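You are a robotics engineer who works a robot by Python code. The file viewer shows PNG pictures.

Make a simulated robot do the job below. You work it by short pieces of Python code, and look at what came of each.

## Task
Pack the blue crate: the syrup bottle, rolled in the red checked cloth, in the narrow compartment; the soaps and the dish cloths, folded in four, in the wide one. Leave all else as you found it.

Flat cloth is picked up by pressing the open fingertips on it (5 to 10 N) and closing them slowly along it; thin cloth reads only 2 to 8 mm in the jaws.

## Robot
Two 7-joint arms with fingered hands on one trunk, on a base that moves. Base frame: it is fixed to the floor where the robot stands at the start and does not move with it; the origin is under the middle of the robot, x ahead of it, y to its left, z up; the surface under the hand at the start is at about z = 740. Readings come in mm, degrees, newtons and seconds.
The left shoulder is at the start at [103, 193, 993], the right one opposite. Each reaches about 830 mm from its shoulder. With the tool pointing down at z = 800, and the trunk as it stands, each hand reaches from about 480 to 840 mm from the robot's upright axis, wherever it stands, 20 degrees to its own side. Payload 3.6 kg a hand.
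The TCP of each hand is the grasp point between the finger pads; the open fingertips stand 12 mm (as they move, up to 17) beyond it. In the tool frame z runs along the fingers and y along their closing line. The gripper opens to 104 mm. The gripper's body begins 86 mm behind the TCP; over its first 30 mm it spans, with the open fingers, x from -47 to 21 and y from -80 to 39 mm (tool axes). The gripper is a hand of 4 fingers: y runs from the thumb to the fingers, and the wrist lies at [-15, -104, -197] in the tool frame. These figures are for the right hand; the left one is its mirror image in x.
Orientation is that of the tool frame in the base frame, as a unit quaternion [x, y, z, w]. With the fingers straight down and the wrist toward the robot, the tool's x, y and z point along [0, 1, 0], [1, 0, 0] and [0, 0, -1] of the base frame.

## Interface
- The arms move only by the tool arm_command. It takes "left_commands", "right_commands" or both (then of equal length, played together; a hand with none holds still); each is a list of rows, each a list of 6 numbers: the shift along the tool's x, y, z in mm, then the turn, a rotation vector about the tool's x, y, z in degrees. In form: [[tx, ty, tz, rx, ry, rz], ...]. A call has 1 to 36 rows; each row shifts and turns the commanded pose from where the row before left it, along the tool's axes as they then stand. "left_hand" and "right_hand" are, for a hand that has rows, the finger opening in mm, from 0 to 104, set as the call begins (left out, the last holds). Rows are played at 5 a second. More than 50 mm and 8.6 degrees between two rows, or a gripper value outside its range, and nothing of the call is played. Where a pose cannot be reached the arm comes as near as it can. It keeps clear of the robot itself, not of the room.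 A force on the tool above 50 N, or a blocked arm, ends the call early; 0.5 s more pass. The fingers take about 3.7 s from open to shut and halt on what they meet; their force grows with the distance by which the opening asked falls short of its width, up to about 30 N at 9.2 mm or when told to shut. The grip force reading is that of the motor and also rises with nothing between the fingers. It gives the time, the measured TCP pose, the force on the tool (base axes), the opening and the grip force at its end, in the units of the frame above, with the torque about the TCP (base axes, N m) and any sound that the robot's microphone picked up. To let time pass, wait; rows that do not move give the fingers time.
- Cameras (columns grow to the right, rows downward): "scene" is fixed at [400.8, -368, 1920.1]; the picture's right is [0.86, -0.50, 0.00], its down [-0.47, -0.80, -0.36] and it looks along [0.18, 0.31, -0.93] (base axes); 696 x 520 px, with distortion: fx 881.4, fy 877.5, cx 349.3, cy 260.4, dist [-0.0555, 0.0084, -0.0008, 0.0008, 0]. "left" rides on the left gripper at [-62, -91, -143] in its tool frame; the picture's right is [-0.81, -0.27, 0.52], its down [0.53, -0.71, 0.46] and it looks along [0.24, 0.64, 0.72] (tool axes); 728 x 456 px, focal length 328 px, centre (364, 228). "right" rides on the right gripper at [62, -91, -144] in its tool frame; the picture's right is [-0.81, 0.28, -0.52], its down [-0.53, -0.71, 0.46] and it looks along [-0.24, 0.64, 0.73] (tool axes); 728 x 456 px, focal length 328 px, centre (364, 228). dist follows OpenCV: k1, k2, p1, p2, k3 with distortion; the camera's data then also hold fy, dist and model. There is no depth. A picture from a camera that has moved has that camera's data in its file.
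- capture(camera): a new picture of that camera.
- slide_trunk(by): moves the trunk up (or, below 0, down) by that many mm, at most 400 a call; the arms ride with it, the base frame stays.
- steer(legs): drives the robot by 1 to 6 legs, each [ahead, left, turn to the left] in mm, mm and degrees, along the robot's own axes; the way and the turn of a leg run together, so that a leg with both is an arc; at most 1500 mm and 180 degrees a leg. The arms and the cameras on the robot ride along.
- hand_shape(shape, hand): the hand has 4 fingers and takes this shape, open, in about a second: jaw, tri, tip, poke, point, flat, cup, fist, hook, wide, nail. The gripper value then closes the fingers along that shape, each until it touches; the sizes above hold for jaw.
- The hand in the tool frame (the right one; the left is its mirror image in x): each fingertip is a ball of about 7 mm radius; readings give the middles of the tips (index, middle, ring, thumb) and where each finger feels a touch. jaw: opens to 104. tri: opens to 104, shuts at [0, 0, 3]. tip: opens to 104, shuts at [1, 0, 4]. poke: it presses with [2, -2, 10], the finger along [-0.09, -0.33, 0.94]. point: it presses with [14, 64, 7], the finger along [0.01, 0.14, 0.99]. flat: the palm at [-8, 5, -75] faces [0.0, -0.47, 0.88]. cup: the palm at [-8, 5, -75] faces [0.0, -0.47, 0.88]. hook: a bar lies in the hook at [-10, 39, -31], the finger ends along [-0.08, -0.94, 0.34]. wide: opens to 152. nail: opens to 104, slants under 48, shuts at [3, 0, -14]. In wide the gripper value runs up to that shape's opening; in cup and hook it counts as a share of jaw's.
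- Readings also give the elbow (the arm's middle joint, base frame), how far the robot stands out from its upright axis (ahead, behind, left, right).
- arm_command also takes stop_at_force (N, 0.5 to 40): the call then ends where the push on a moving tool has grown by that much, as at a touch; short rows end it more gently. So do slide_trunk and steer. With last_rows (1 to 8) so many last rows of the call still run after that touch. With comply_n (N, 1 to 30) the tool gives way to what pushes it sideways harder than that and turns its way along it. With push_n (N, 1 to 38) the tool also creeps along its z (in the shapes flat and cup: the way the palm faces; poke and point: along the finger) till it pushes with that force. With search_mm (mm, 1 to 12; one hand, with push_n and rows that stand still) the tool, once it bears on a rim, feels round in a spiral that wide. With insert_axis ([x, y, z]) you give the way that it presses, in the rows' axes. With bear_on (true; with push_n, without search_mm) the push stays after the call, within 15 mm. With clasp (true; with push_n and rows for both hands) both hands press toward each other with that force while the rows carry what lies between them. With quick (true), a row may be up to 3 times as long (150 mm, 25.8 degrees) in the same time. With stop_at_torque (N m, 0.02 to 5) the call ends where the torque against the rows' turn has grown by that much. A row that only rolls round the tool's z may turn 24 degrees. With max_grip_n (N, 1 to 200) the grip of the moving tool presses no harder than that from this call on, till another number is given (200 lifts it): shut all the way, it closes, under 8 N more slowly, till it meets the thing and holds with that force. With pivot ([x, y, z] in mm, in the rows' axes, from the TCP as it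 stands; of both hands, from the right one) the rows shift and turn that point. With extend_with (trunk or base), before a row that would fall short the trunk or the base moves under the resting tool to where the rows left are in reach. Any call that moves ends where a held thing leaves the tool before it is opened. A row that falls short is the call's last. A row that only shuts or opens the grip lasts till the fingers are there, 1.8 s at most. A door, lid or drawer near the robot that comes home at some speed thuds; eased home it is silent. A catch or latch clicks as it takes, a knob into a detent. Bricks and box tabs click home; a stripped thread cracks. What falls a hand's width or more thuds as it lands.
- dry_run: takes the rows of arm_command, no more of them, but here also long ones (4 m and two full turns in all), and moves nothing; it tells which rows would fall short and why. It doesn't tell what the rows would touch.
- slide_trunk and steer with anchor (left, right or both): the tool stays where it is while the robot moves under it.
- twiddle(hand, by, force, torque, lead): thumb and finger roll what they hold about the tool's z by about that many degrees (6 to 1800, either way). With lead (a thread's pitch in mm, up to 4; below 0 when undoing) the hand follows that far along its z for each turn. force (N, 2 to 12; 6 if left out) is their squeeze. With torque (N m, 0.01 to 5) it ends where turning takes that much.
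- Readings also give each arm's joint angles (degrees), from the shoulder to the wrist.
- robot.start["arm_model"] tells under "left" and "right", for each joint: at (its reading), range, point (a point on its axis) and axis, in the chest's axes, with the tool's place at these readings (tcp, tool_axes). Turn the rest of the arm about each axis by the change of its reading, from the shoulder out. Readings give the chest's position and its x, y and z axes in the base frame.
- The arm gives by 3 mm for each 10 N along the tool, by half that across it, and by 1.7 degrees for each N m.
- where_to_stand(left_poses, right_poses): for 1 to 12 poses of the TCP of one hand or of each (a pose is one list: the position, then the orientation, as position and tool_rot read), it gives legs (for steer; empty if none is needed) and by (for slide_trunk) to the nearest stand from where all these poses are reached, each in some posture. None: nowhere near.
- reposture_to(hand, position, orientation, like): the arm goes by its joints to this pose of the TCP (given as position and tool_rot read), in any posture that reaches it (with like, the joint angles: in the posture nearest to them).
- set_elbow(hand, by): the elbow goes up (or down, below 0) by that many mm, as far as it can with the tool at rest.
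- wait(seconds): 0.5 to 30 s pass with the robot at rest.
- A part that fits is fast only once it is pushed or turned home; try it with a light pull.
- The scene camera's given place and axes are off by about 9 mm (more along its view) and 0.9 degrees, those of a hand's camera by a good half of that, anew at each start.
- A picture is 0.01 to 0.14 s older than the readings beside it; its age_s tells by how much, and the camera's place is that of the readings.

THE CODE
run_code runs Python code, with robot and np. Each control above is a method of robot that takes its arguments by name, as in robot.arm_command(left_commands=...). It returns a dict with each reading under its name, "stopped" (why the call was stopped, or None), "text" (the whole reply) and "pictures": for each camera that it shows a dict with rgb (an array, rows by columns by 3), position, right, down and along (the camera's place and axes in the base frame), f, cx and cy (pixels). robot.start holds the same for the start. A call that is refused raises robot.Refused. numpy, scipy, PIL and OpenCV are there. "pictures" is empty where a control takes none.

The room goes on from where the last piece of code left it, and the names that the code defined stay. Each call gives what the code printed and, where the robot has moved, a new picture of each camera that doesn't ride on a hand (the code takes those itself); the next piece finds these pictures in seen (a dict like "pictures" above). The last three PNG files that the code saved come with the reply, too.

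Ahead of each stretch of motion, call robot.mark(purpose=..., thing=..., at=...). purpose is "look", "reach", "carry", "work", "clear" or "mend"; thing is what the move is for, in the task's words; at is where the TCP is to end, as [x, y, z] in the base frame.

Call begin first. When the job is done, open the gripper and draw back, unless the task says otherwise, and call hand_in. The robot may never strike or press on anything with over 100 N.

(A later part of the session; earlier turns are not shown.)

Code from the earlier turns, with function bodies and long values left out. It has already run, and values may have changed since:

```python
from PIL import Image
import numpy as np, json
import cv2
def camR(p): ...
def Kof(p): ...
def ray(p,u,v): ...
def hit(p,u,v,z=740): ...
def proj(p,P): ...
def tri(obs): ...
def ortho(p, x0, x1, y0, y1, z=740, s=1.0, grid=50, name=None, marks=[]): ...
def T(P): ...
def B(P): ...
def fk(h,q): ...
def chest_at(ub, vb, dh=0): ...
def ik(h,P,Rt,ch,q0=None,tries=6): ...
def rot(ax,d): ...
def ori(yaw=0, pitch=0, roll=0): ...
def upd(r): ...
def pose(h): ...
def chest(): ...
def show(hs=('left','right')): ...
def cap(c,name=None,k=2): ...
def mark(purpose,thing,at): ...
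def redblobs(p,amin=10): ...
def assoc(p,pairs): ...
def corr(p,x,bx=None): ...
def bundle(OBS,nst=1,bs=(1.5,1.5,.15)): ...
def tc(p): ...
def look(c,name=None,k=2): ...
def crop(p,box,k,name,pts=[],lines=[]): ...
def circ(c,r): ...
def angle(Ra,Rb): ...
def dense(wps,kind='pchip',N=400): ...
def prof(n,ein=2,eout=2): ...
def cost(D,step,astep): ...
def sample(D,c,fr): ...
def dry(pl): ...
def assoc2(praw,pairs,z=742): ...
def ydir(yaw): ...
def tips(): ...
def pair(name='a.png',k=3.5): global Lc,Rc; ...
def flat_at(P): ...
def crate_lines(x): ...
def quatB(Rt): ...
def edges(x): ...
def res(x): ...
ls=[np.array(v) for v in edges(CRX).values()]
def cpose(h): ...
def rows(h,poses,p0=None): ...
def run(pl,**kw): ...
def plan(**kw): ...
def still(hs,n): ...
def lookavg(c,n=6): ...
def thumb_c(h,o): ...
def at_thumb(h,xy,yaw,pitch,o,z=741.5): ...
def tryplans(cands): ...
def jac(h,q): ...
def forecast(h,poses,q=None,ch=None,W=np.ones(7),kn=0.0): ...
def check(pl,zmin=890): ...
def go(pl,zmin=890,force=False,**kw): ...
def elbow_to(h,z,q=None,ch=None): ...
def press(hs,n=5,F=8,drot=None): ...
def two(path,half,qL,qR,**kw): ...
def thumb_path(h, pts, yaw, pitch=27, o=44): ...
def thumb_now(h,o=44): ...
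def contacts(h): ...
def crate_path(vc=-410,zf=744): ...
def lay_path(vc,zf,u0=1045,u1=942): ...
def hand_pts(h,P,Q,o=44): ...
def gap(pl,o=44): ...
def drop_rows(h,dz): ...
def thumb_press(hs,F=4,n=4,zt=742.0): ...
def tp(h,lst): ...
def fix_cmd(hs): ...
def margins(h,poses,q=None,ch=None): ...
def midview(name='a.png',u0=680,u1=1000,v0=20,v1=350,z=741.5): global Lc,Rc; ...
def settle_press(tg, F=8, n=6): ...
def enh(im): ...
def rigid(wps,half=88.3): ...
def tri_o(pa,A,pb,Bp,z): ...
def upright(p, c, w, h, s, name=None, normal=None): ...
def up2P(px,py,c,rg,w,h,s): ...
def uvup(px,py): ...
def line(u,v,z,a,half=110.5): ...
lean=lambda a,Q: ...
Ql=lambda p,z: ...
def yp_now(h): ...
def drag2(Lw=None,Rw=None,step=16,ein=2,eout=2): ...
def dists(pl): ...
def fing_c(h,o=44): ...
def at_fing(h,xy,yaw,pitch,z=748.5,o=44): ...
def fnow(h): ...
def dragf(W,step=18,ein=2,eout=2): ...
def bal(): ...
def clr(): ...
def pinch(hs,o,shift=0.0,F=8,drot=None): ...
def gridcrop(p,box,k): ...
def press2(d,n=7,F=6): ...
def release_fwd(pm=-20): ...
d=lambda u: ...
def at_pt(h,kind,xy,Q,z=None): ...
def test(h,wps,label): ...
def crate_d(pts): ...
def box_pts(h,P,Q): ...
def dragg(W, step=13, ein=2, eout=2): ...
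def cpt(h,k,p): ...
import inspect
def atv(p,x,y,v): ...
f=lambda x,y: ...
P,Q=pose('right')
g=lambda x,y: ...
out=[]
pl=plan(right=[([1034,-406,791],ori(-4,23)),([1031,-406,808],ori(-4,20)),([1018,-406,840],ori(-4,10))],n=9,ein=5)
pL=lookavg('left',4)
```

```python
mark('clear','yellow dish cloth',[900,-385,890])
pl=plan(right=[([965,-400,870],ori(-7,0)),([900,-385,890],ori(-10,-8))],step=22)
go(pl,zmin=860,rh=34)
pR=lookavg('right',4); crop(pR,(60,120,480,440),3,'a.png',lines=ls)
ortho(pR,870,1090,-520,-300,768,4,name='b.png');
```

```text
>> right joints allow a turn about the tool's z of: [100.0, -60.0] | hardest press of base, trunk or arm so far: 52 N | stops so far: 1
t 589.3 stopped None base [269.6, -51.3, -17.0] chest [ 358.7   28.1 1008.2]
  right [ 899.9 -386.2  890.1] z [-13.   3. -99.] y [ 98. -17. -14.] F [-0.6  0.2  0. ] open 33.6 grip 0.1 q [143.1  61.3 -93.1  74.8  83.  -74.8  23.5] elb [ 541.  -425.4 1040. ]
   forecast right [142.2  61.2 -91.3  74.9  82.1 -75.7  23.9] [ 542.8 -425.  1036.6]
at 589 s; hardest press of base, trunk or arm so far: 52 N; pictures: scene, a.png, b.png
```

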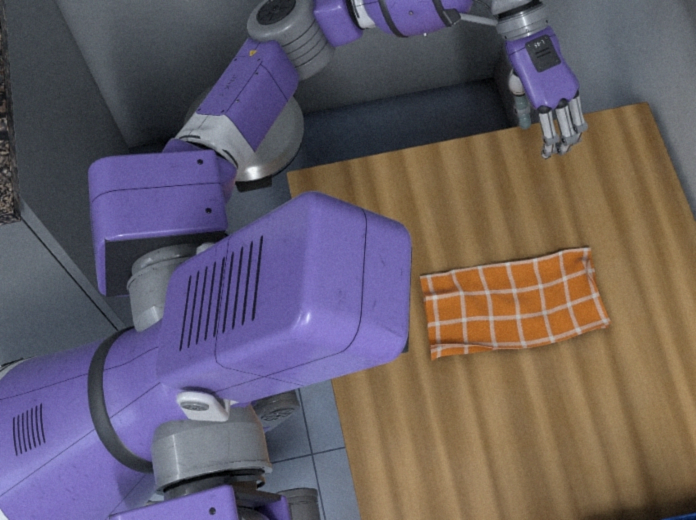

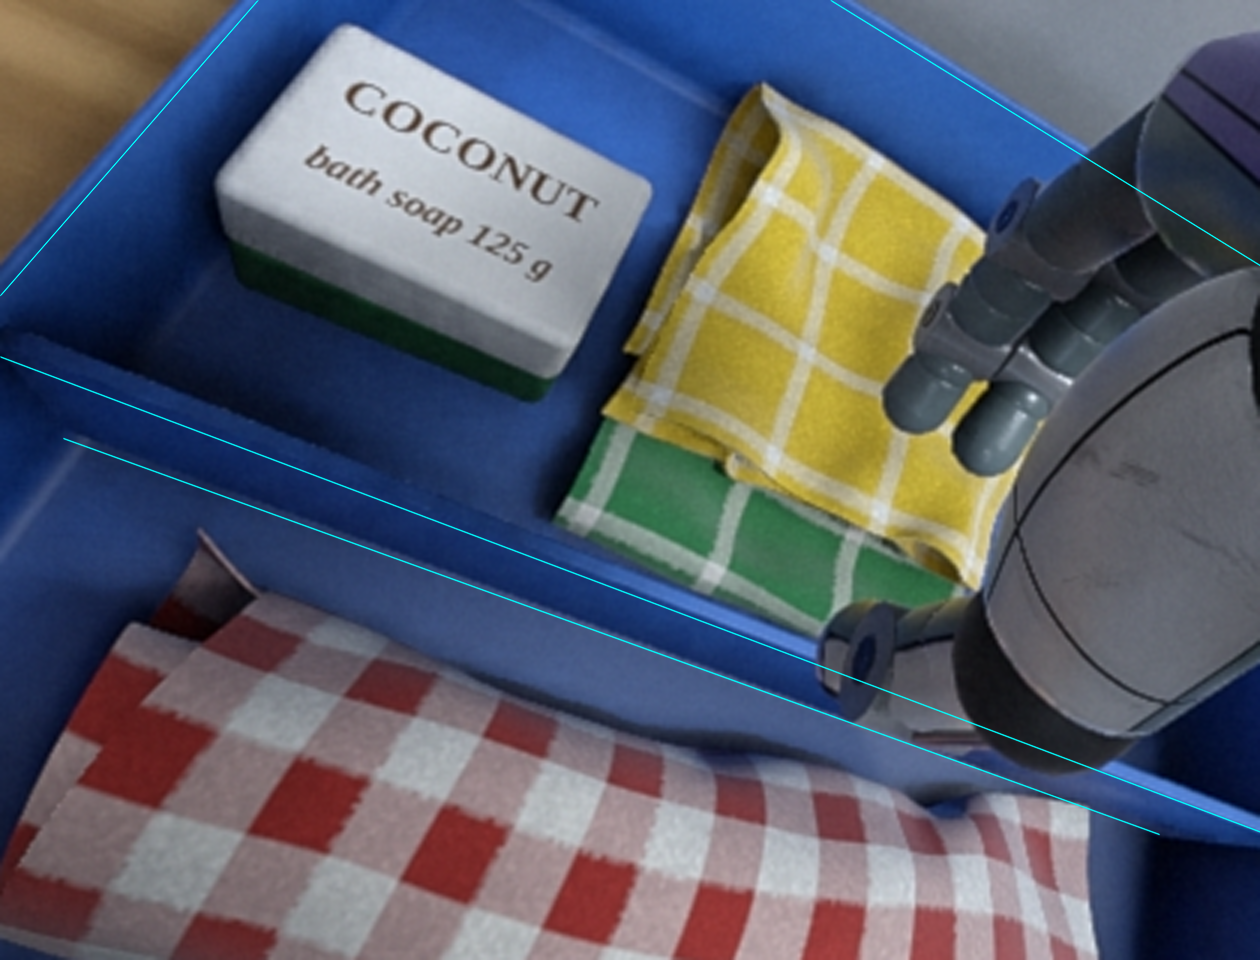

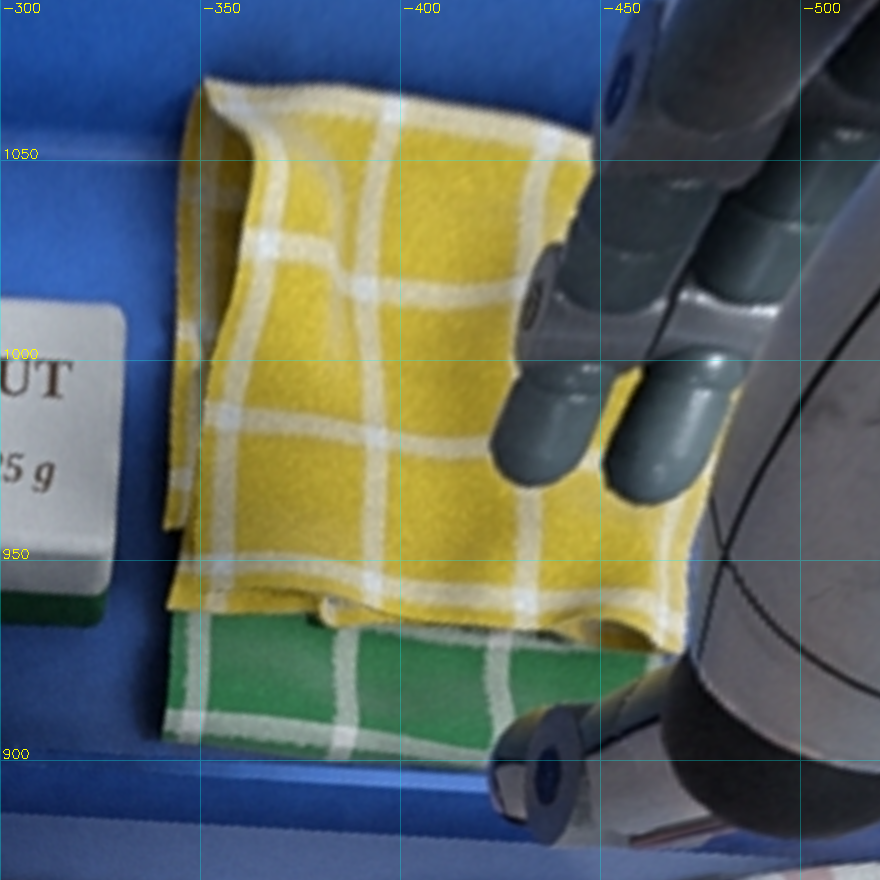

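```python
ls=[np.array(l,float)+[5,0,0] for l in ls]
pS=lookavg('scene',4)
ortho(pS,640,960,-20,220,746,3,name='a.png',marks=[(798,104)]);
pl=plan(right=[([865,-250,900],ori(-8,-5)),([820,-50,865],ori(-5,0)),([801,80,800],ori(-4,0)),([798,104,770],ori(-4,0))],step=36)
print(len(pl['right']),check(pl,860)); print(robot.dry_run(right_commands=rows('right',pl['right']))['text'][:80])
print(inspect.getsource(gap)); print(gap(pl))
```

```text
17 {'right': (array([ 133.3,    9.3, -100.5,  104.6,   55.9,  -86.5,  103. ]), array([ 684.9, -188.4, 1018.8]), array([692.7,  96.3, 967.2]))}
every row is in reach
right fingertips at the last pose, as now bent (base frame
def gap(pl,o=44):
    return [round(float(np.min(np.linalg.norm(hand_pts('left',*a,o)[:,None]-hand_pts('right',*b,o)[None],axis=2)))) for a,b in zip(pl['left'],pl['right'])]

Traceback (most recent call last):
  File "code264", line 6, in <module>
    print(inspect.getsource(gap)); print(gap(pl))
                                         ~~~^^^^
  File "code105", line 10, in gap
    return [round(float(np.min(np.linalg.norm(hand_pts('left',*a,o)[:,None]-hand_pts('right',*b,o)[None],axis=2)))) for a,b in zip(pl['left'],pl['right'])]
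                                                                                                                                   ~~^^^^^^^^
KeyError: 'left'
at 589 s; hardest press of base, trunk or arm so far: 52 N; pictures: scene, a.png
```

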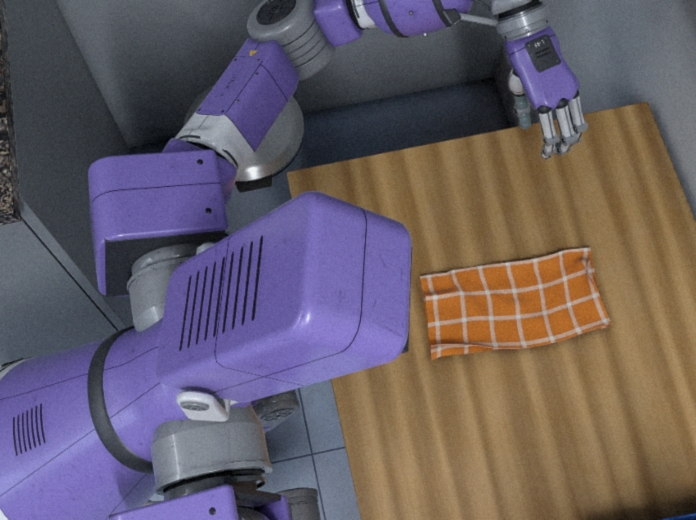

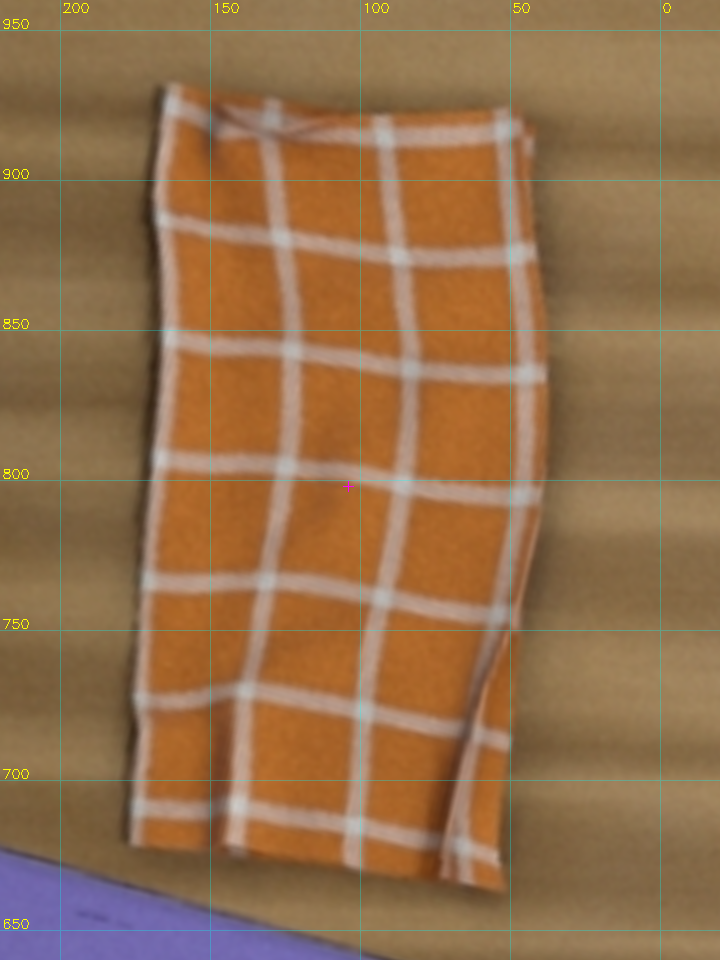

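```python
mark('reach','orange dish cloth',[798,105,768])
pl=plan(right=[([865,-250,900],ori(-8,-5)),([820,-50,865],ori(-5,0)),([801,82,800],ori(-5,0)),([798,105,768],ori(-5,0))],step=36)
go(pl,zmin=860,rh=34); tips()
pR=lookavg('right',3); P,Q=pose('right')
ortho(pR,680,940,0,200,746,4,name='a.png',marks=[P[:2]]);
Image.fromarray(cv2.resize(pR['rgb'],None,fx=2,fy=2,interpolation=cv2.INTER_CUBIC)).save('b.png')
```

```text
>> right joints allow a turn about the tool's z of: [100.0, -180.0] | hardest press of base, trunk or arm so far: 52 N | stops so far: 1
t 593.2 stopped None base [269.6, -51.3, -17.0] chest [ 358.9   28.1 1007.3]
  right [796.2 104.5 768.3] z [  -1.   -0. -100.] y [100.  -9.  -1.] F [-0.4  0.3  0. ] open 33.6 grip 0.0 q [ 133.6    8.8 -100.8  104.4   56.6  -87.   104.1] elb [ 685.3 -185.8 1019. ]
   forecast right [ 133.2    8.7 -100.7  104.1   56.   -86.9  103.9] [ 685.1 -185.4 1018. ]
[[-6.2, 29.0, 4.3], [11.4, 29.3, 4.2], [27.2, 29.2, 1.4], [0.0, -30.0, 3.5]] [[6.3, 24.6, 3.5], [-10.8, 24.1, 3.7], [-29.0, 24.2, -0.8], [0.0, -24.8, 3.6]]
at 593 s; hardest press of base, trunk or arm so far: 52 N; pictures: scene, a.png, b.png
```

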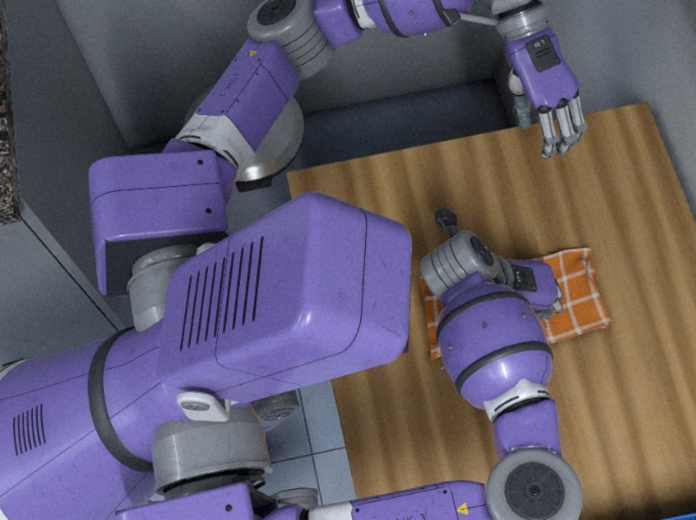

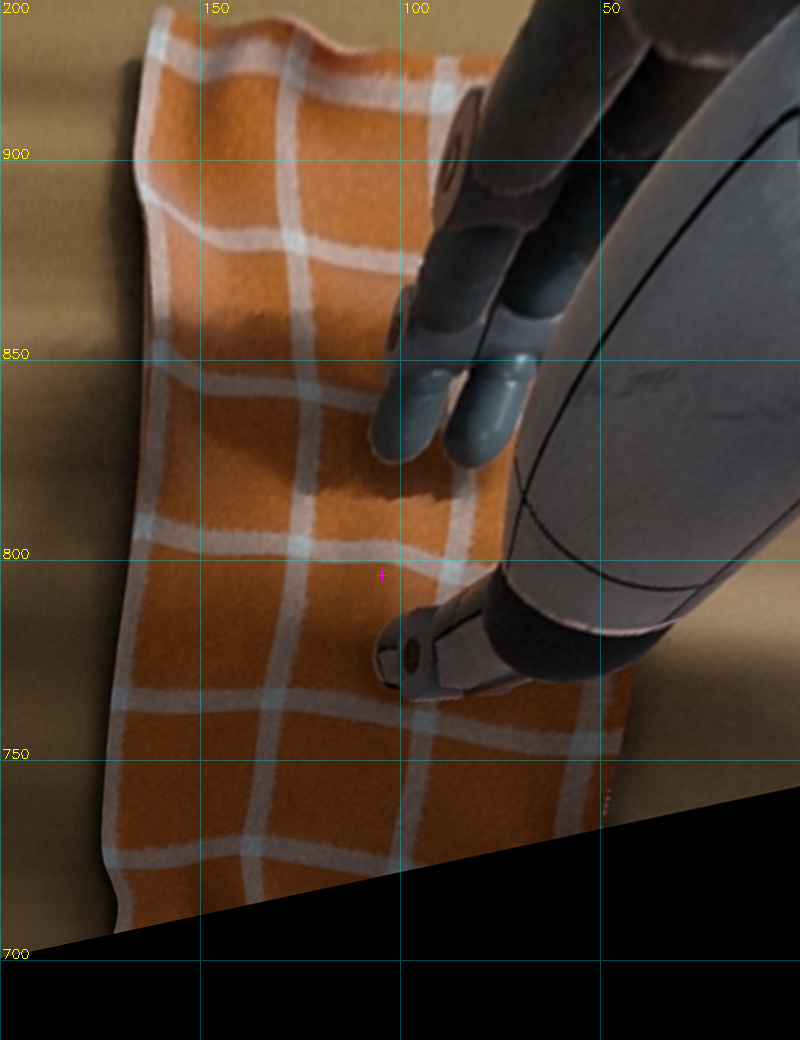

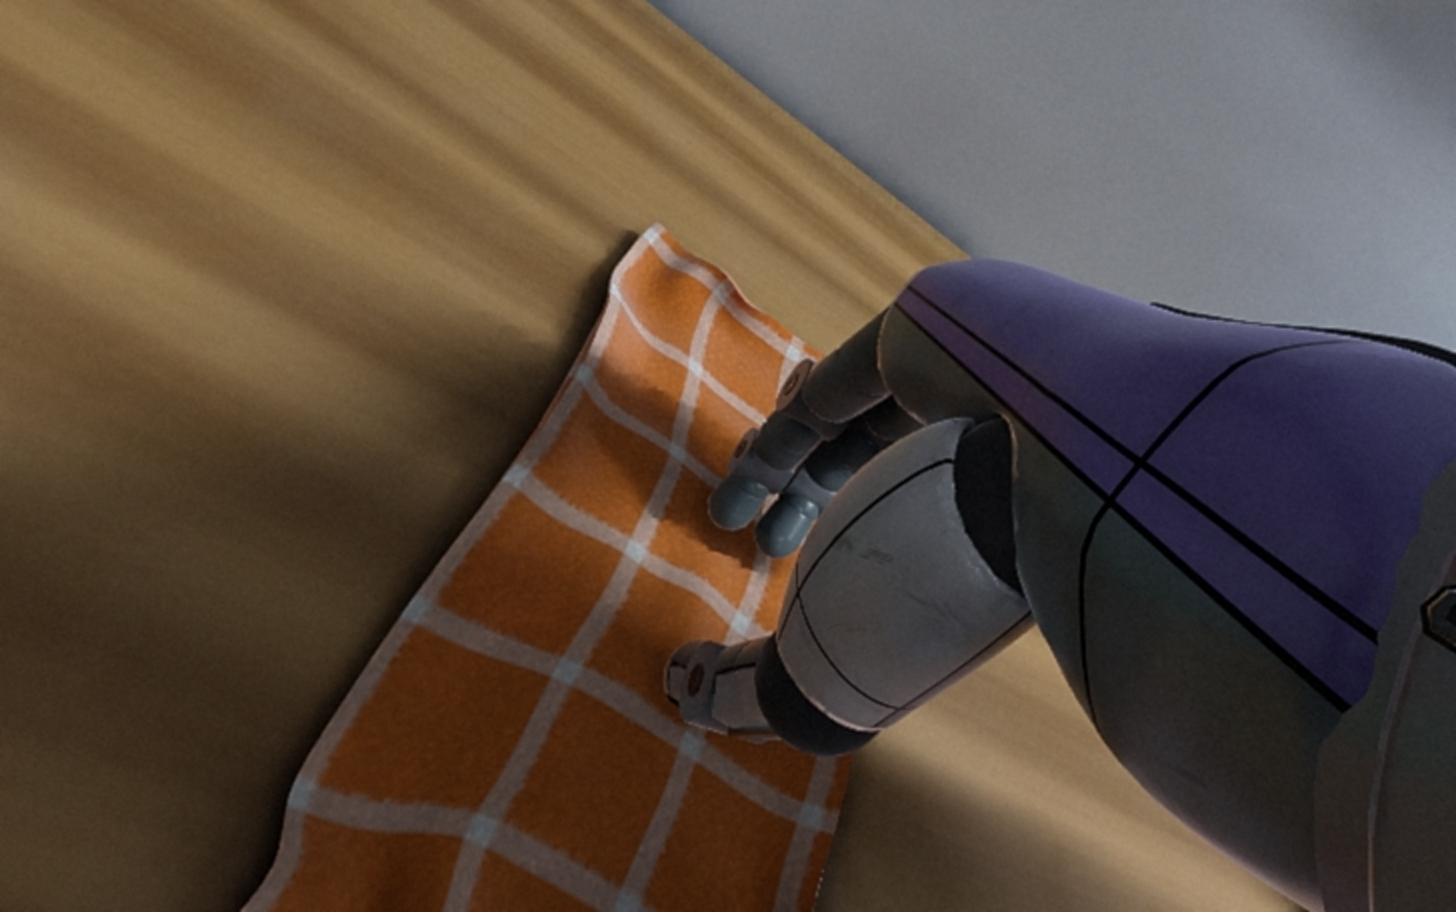

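```python
mark('work','orange dish cloth',[798,105,752])
press2({'right':[0,1.0,5,0.3]},n=7,F=8);
```

```text
t 595.1 stopped None base [269.6, -51.3, -17.0] chest [ 358.4   28.  1007.4]
  right [797.7 104.5 753.1] z [  -0.    0. -100.] y [100.  -9.  -0.] F [-1.2 -0.9  9.4] open 31.9 grip 0.1 q [ 131.8    8.6 -101.8  103.8   54.4  -86.1  104.6] elb [ 685.9 -184.5 1009. ]
[[-6.2, 29.0, 4.3], [11.4, 29.3, 4.2], [27.2, 29.2, 1.4], [0.0, -30.0, 3.5]] [[6.3, 24.6, 3.5], [-10.8, 24.1, 3.7], [-29.0, 24.2, -0.8], [0.3, -25.0, 3.6]]
left centre of push along y: -182.9 Fz 0.6 None 44.3
right centre of push along y: -10.4 Fz -9.4 None 31.9
at 595 s; hardest press of base, trunk or arm so far: 52 N; pictures: scene
```

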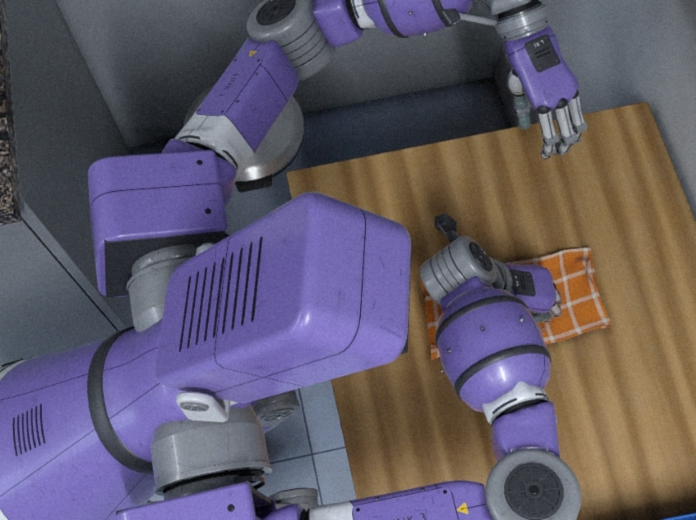

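```python
pinch(['right'],34,F=8,drot={'right':0.4})
pR=lookavg('right',3); P,Q=pose('right')
crop(pR,(140,90,460,456),3,'a.png')
pL=lookavg('left',3); Image.fromarray(cv2.resize(pL['rgb'],None,fx=2,fy=2,interpolation=cv2.INTER_CUBIC)).save('b.png')
```

```text
t 597.3 stopped None base [269.5, -51.3, -17.0] chest [ 358.4   28.1 1007.4]
  right [797.3 105.  753. ] z [  -1.    1. -100.] y [100.  -9.  -1.] F [-1.5  0.7  7.6] open 0.0 grip 29.9 q [ 131.7    8.8 -101.6  103.8   54.7  -85.8  104.3] elb [ 686.2 -185.5 1008. ]
[[-6.2, 29.0, 4.3], [11.4, 29.3, 4.2], [27.2, 29.2, 1.4], [0.0, -30.0, 3.5]] [[5.8, 4.6, 3.0], [-12.9, 2.5, 2.7], [-28.1, 0.1, 0.2], [-1.3, -11.4, 2.9]]
at 597 s; hardest press of base, trunk or arm so far: 52 N; pictures: scene, a.png, b.png
```

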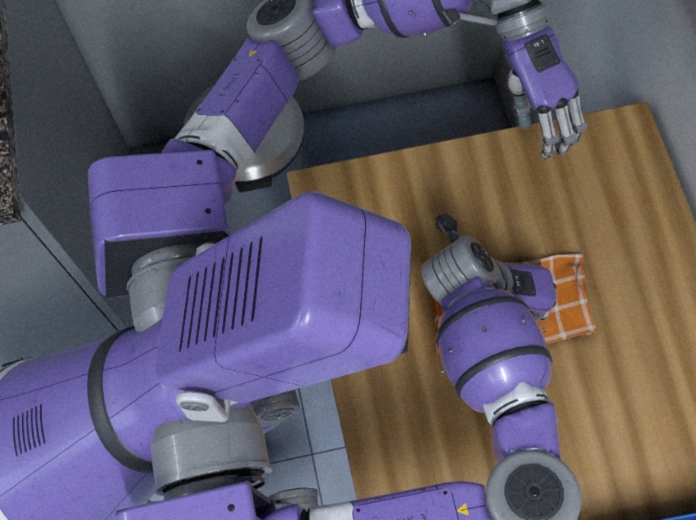

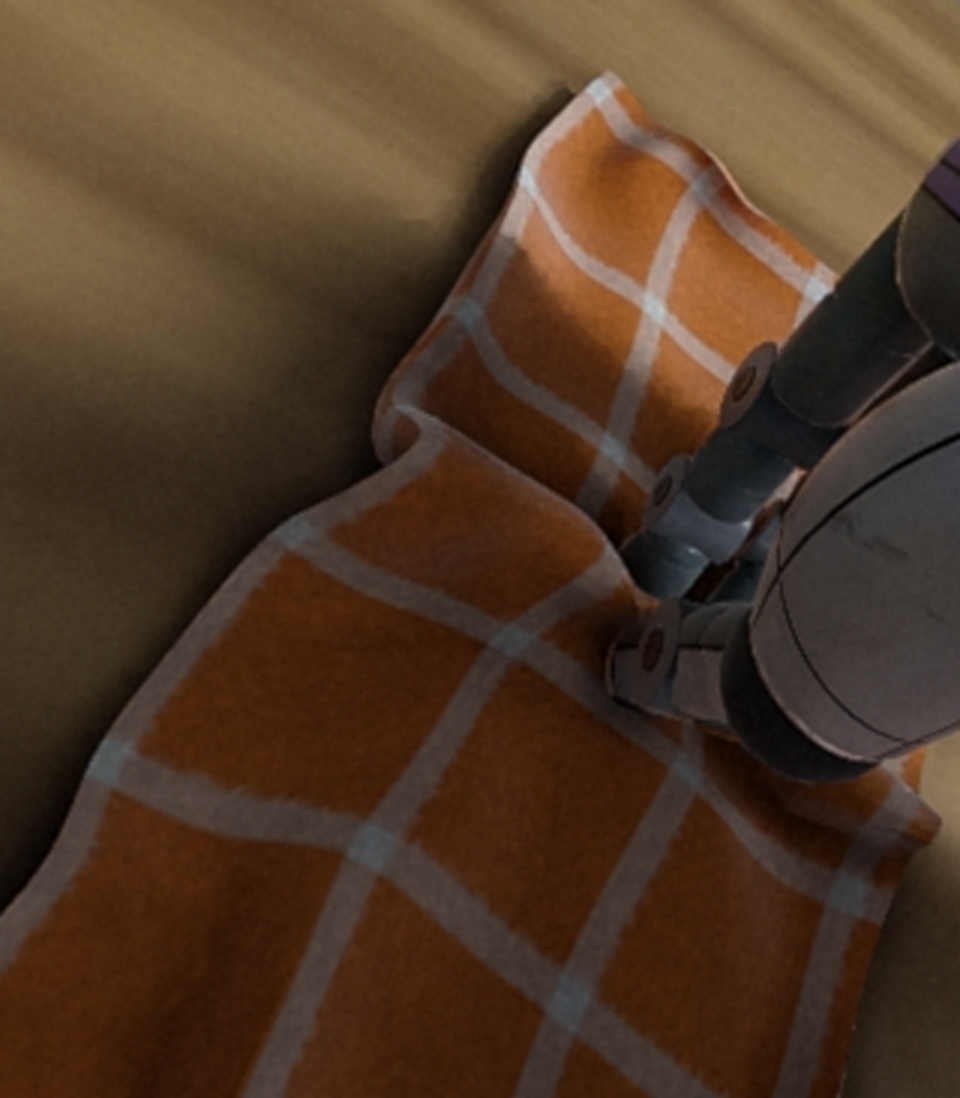

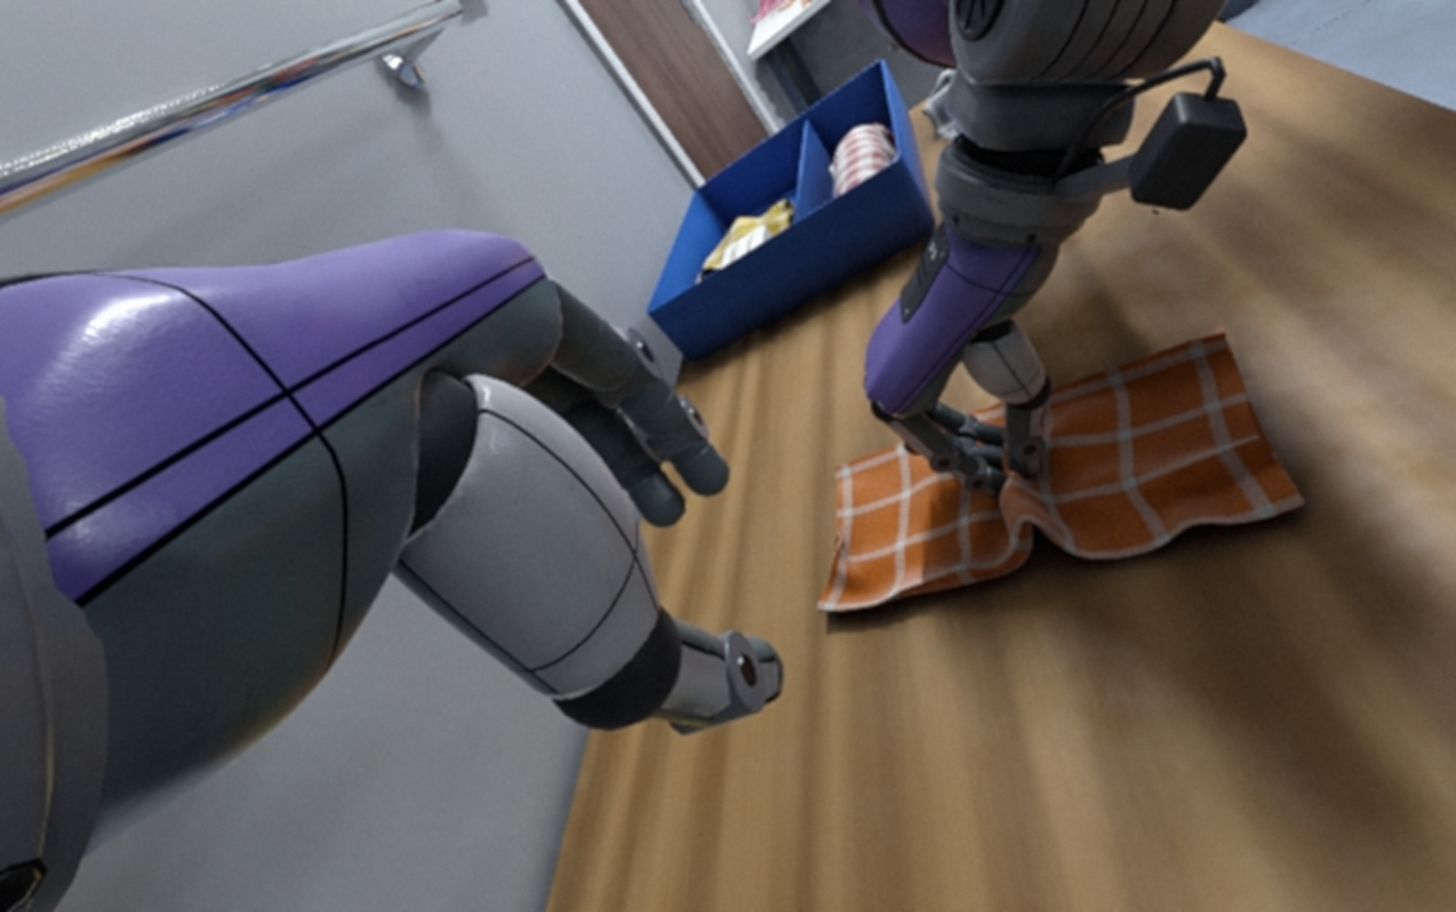

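```python
fix_cmd(['right'])
mark('carry','orange dish cloth',[812,60,912])
pl=plan(right=[([797,105,800],ori(-5,0)),([798,100,865],ori(-5,0)),([812,60,912],ori(-5,0))],step=17)
go(pl,zmin=860); tips()
pL=lookavg('left',3); crop(pL,(300,20,640,300),4,'a.png')
pR=look('right','b.png')
```

```text
>> right joints allow a turn about the tool's z of: [110.0, -160.0] | hardest press of base, trunk or arm so far: 52 N | stops so far: 1
t 600.3 stopped None base [269.6, -51.3, -17.0] chest [ 359.2   28.1 1006.6]
  right [812.8  59.8 910.8] z [  -1.   -1. -100.] y [100.  -9.  -0.] F [-0.4  0.3 -0.4] open 0.0 grip 29.7 q [145.9  17.2 -88.5 103.8  71.3 -93.3  89.8] elb [ 665.4 -230.5 1088. ]
   forecast right [145.9  17.4 -88.6 104.2  71.  -93.   90.3] [ 664.4 -231.5 1089.1]
[[-6.2, 29.0, 4.3], [11.4, 29.3, 4.2], [27.2, 29.2, 1.4], [0.0, -30.0, 3.5]] [[5.8, 4.6, 3.0], [-13.8, 4.0, 4.5], [-28.1, 0.1, 0.2], [-1.1, -9.3, 3.1]]
at 601 s; hardest press of base, trunk or arm so far: 52 N; pictures: scene, a.png, b.png
```

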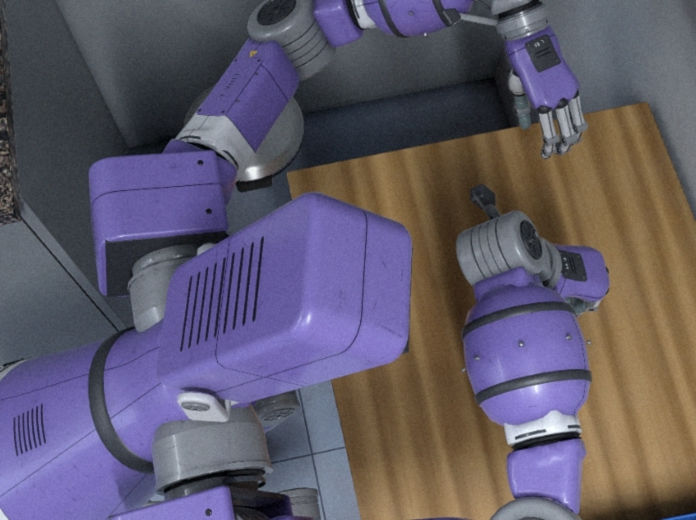

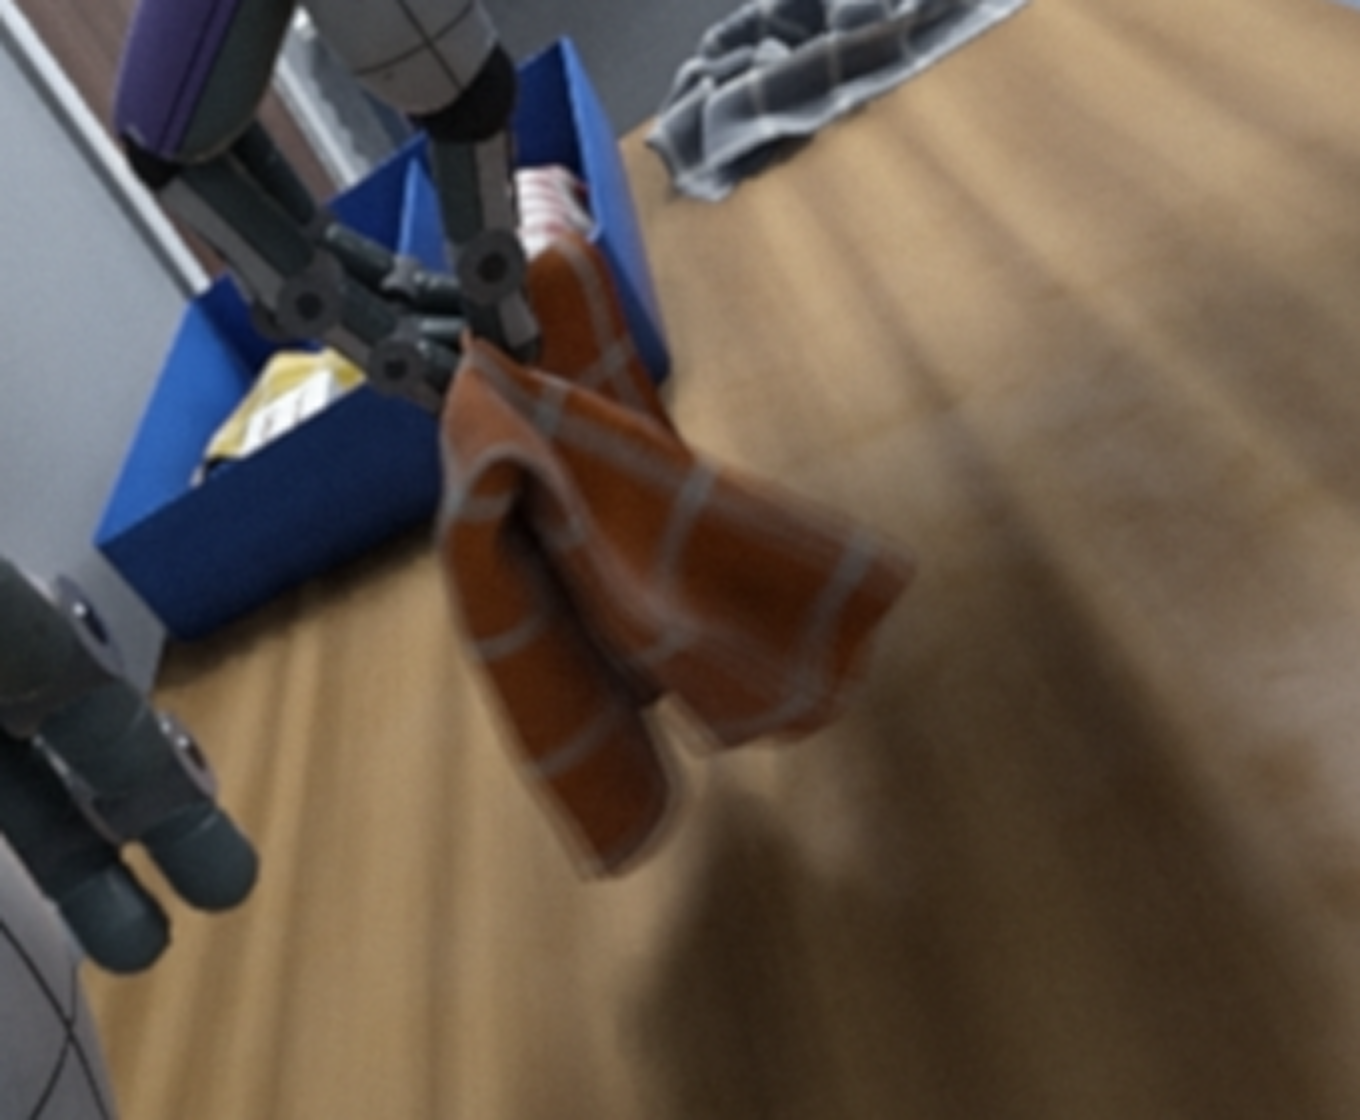

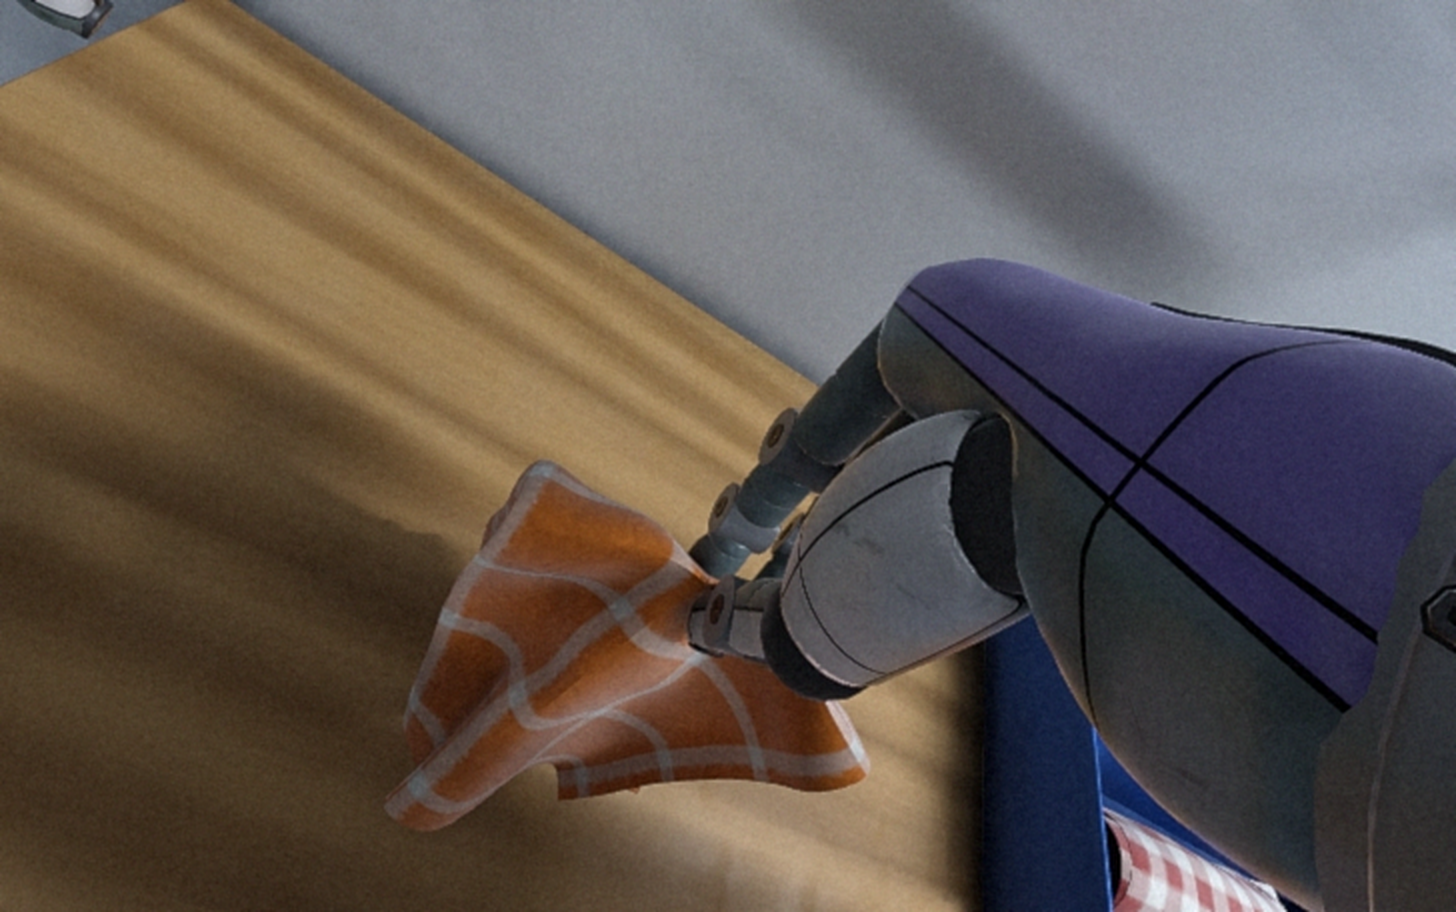

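```python
pL=lookavg('left',4); crop(pL,(380,60,560,260),5,'a.png')
pR=lookavg('right',4); crop(pR,(170,210,460,440),4,'b.png')
```

```text
at 603 s; hardest press of base, trunk or arm so far: 52 N; pictures: a.png, b.png
```

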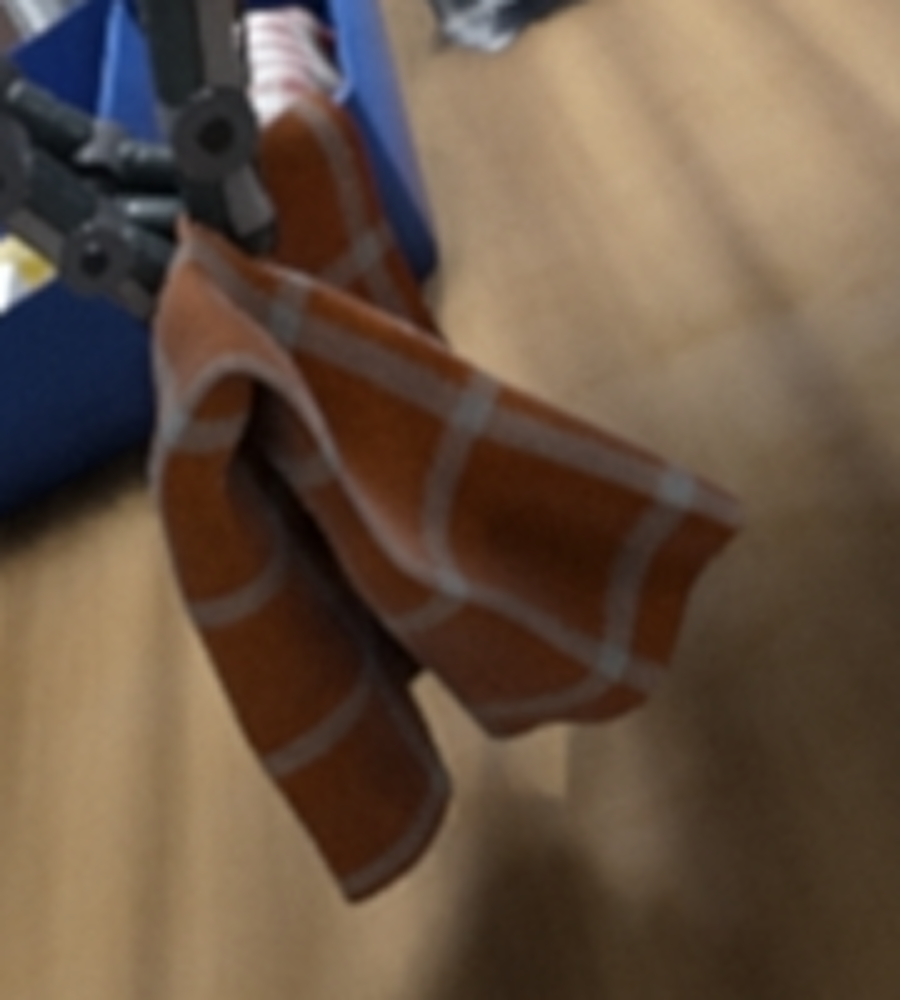

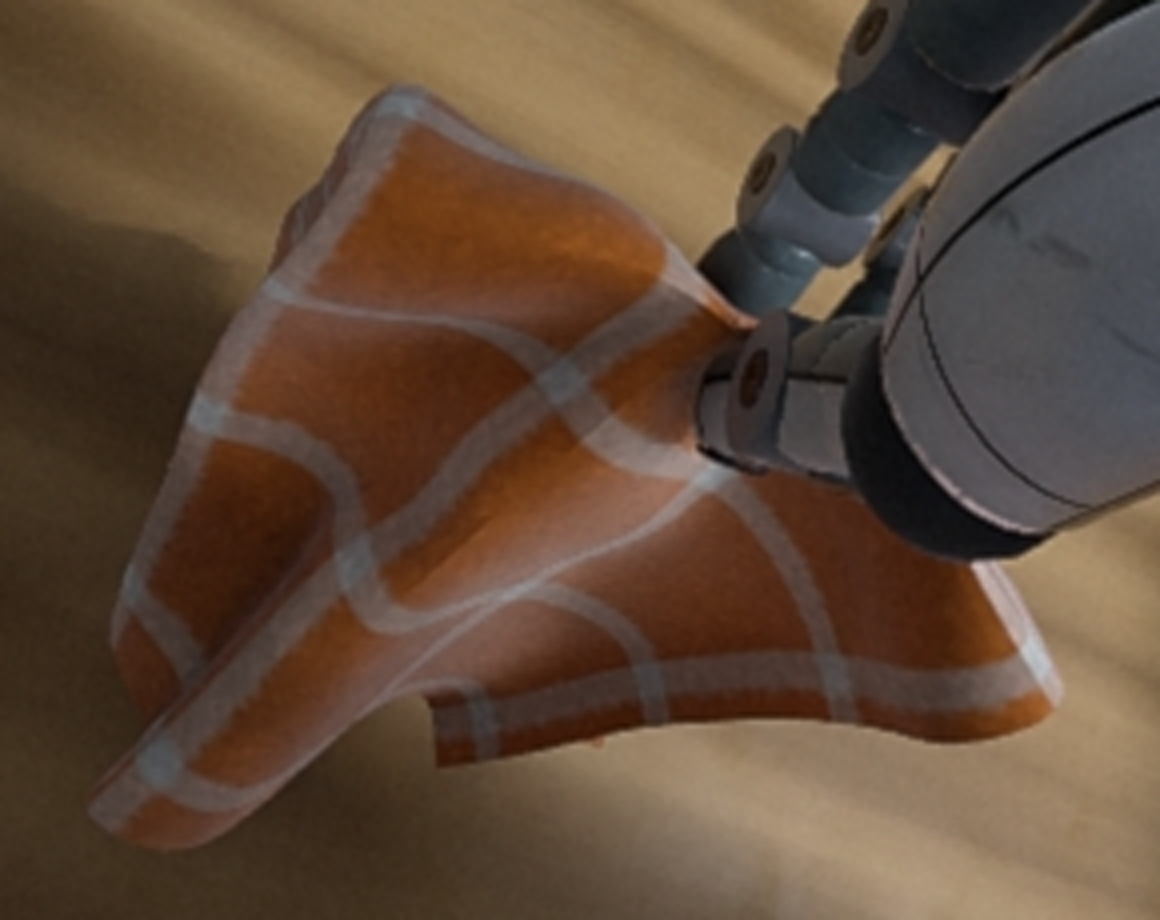

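```python
P,Q=pose('right')
for nm,a,b in [('keel tip',(192.5,412.5),(528,164)),('near L corner',(199,372.5),(479,207)),('top L',(271,234),(428,133)),('top R',(433,380),(442,80))]:
    X,e=tri([(pR,*a),(pL,*b)]); print(nm,X-P,e)
print('farL',[atv(pL,450,240,v)-P for v in (90,100,110)])
print('nearR',[hit(pR,279,401,z)-P for z in (765,775,785)])
pl=plan(right=[([880,-80,955],ori(-5,5)),([965,-240,975],ori(-4,14)),([1035,-370,968],ori(-4,22)),([1056,-405,945],ori(-4,26))],step=30)
print(len(pl['right']),check(pl,860)); print(robot.dry_run(right_commands=rows('right',pl['right']))['text'][:80])
```

```text
keel tip [-67.8  43.1 -89.5] [array([ 0.7, -1.2]), array([ 0.7, -0.2])]
near L corner [ -28.2   48.4 -110.6] [array([ 12.9, -27.3]), array([17.5, -6.1])]
top L [-2.5 56.7 -1.7] [array([-7.3, 10.6]), array([-7.2, -0.1])]
top R [-28.1 -59.1 -11.6] [array([-1.3,  3.2]), array([-1.8,  0.3])]
farL [array([  40.3,   30.2, -152.7]), array([  37.1,   40.2, -143.5]), array([  33.9,   50.2, -134.2])]
nearR [array([ -41.7,  -20.1, -145.8]), array([ -43.1,  -17. , -135.8]), array([ -44.5,  -13.9, -125.8])]
20 {'right': (array([134.3,  50.5, -83.3,  53. ,  77.7, -38.9,   9.4]), array([ 591.6, -388.2, 1021.2]), array([ 875. , -407.4, 1076.5]))}
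every row is in reach
right fingertips at the last pose, as now bent (base frame
at 603 s; hardest press of base, trunk or arm so far: 52 N; pictures: scene
```

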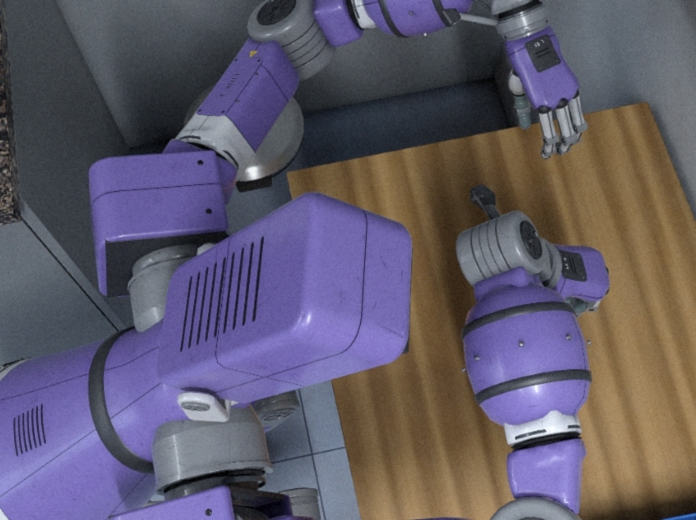

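```python
w=[([900,58,918],ori(-5,5)),([1000,56,918],ori(-5,13)),([1032,55,905],ori(-5,17)),([1012,56,886],ori(-5,17)),([960,58,864],ori(-5,15)),([900,60,838],ori(-5,13)),([848,62,802],ori(-5,11)),([810,64,774],ori(-5,9)),([788,65,763],ori(-5,8))]
pl=plan(right=w,step=19)
print(len(pl['right']),check(pl,860)); print(robot.dry_run(right_commands=rows('right',pl['right']))['text'][:80])
print(margins('right',pl['right']) if 'margins' in globals() else '')
F=forecast('right',pl['right']); print(np.round([f[0] for f in F][::3]))
pl2=dict(pl); pl2['left']=[pose('left')]*len(pl['right']); print(gap(pl2))
```

```text
29 {'right': (array([ 131.3,   15.2, -102.6,  116.6,   44.5,  -92.7,  109.7]), array([ 681.9, -220.5, 1004.3]), array([656.2,  61.4, 943.8]))}
every row is in reach
right fingertips at the last pose, as now bent (base frame
(array([24., 28., 44., 27., 93., 22., 62.]), 1004, array([ 131.,   15., -103.,  117.,   44.,  -93.,  110.]), array([ 682., -220., 1004.]))
[[ 146.   17.  -89.  103.   71.  -93.   89.]
 [ 145.   16.  -90.   94.   67.  -88.   83.]
 [ 144.   13.  -92.   83.   63.  -82.   77.]
 [ 142.    9.  -94.   71.   58.  -75.   71.]
 [ 139.    5.  -96.   60.   52.  -66.   70.]
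 [ 138.   10.  -98.   77.   49.  -72.   81.]
 [ 138.   14.  -98.   90.   48.  -79.   88.]
 [ 137.   16.  -99.  101.   47.  -84.   96.]
 [ 134.   16. -101.  110.   45.  -88.  103.]
 [ 132.   15. -102.  116.   44.  -92.  109.]]
[170, 171, 163, 155, 147, 140, 134, 130, 128, 128, 129, 127, 123, 115, 109, 105, 103, 104, 108, 115, 123, 132, 141, 152, 164, 174, 183, 186, 188]
at 603 s; hardest press of base, trunk or arm so far: 52 N; pictures: scene
```

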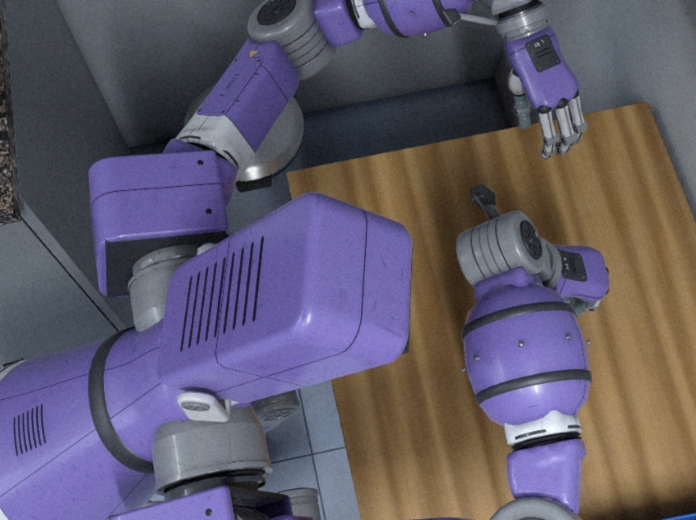

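```python
mark('work','orange dish cloth',[788,65,763])
pl=plan(right=w[:6],step=21,eout=1)
go(pl,zmin=860); tips()
pL=lookavg('left',2); crop(pL,(280,60,640,340),3,'a.png')
pR=look('right','b.png')
```

```text
>> right joints allow a turn about the tool's z of: [90.0, -140.0] | hardest press of base, trunk or arm so far: 52 N | stops so far: 1
t 607.3 stopped None base [269.6, -51.3, -17.0] chest [ 358.8   28.1 1008.2]
  right [900.5  59.5 836.9] z [ 22.  -2. -97.] y [97. -8. 22.] F [-0.3  0.2 -0.1] open 0.0 grip 30.4 q [137.2  15.1 -99.   97.2  47.5 -81.9  92.7] elb [ 679.  -220.1 1040. ]
   forecast right [137.5  15.2 -98.8  97.5  47.6 -82.   93. ] [ 678.8 -220.1 1039.6]
[[-6.2, 29.0, 4.3], [11.4, 29.3, 4.2], [27.2, 29.2, 1.4], [0.0, -30.0, 3.5]] [[5.8, 4.6, 3.0], [-13.8, 4.0, 4.5], [-28.1, 0.1, 0.2], [-1.1, -9.3, 3.1]]
at 607 s; hardest press of base, trunk or arm so far: 52 N; pictures: scene, a.png, b.png
```

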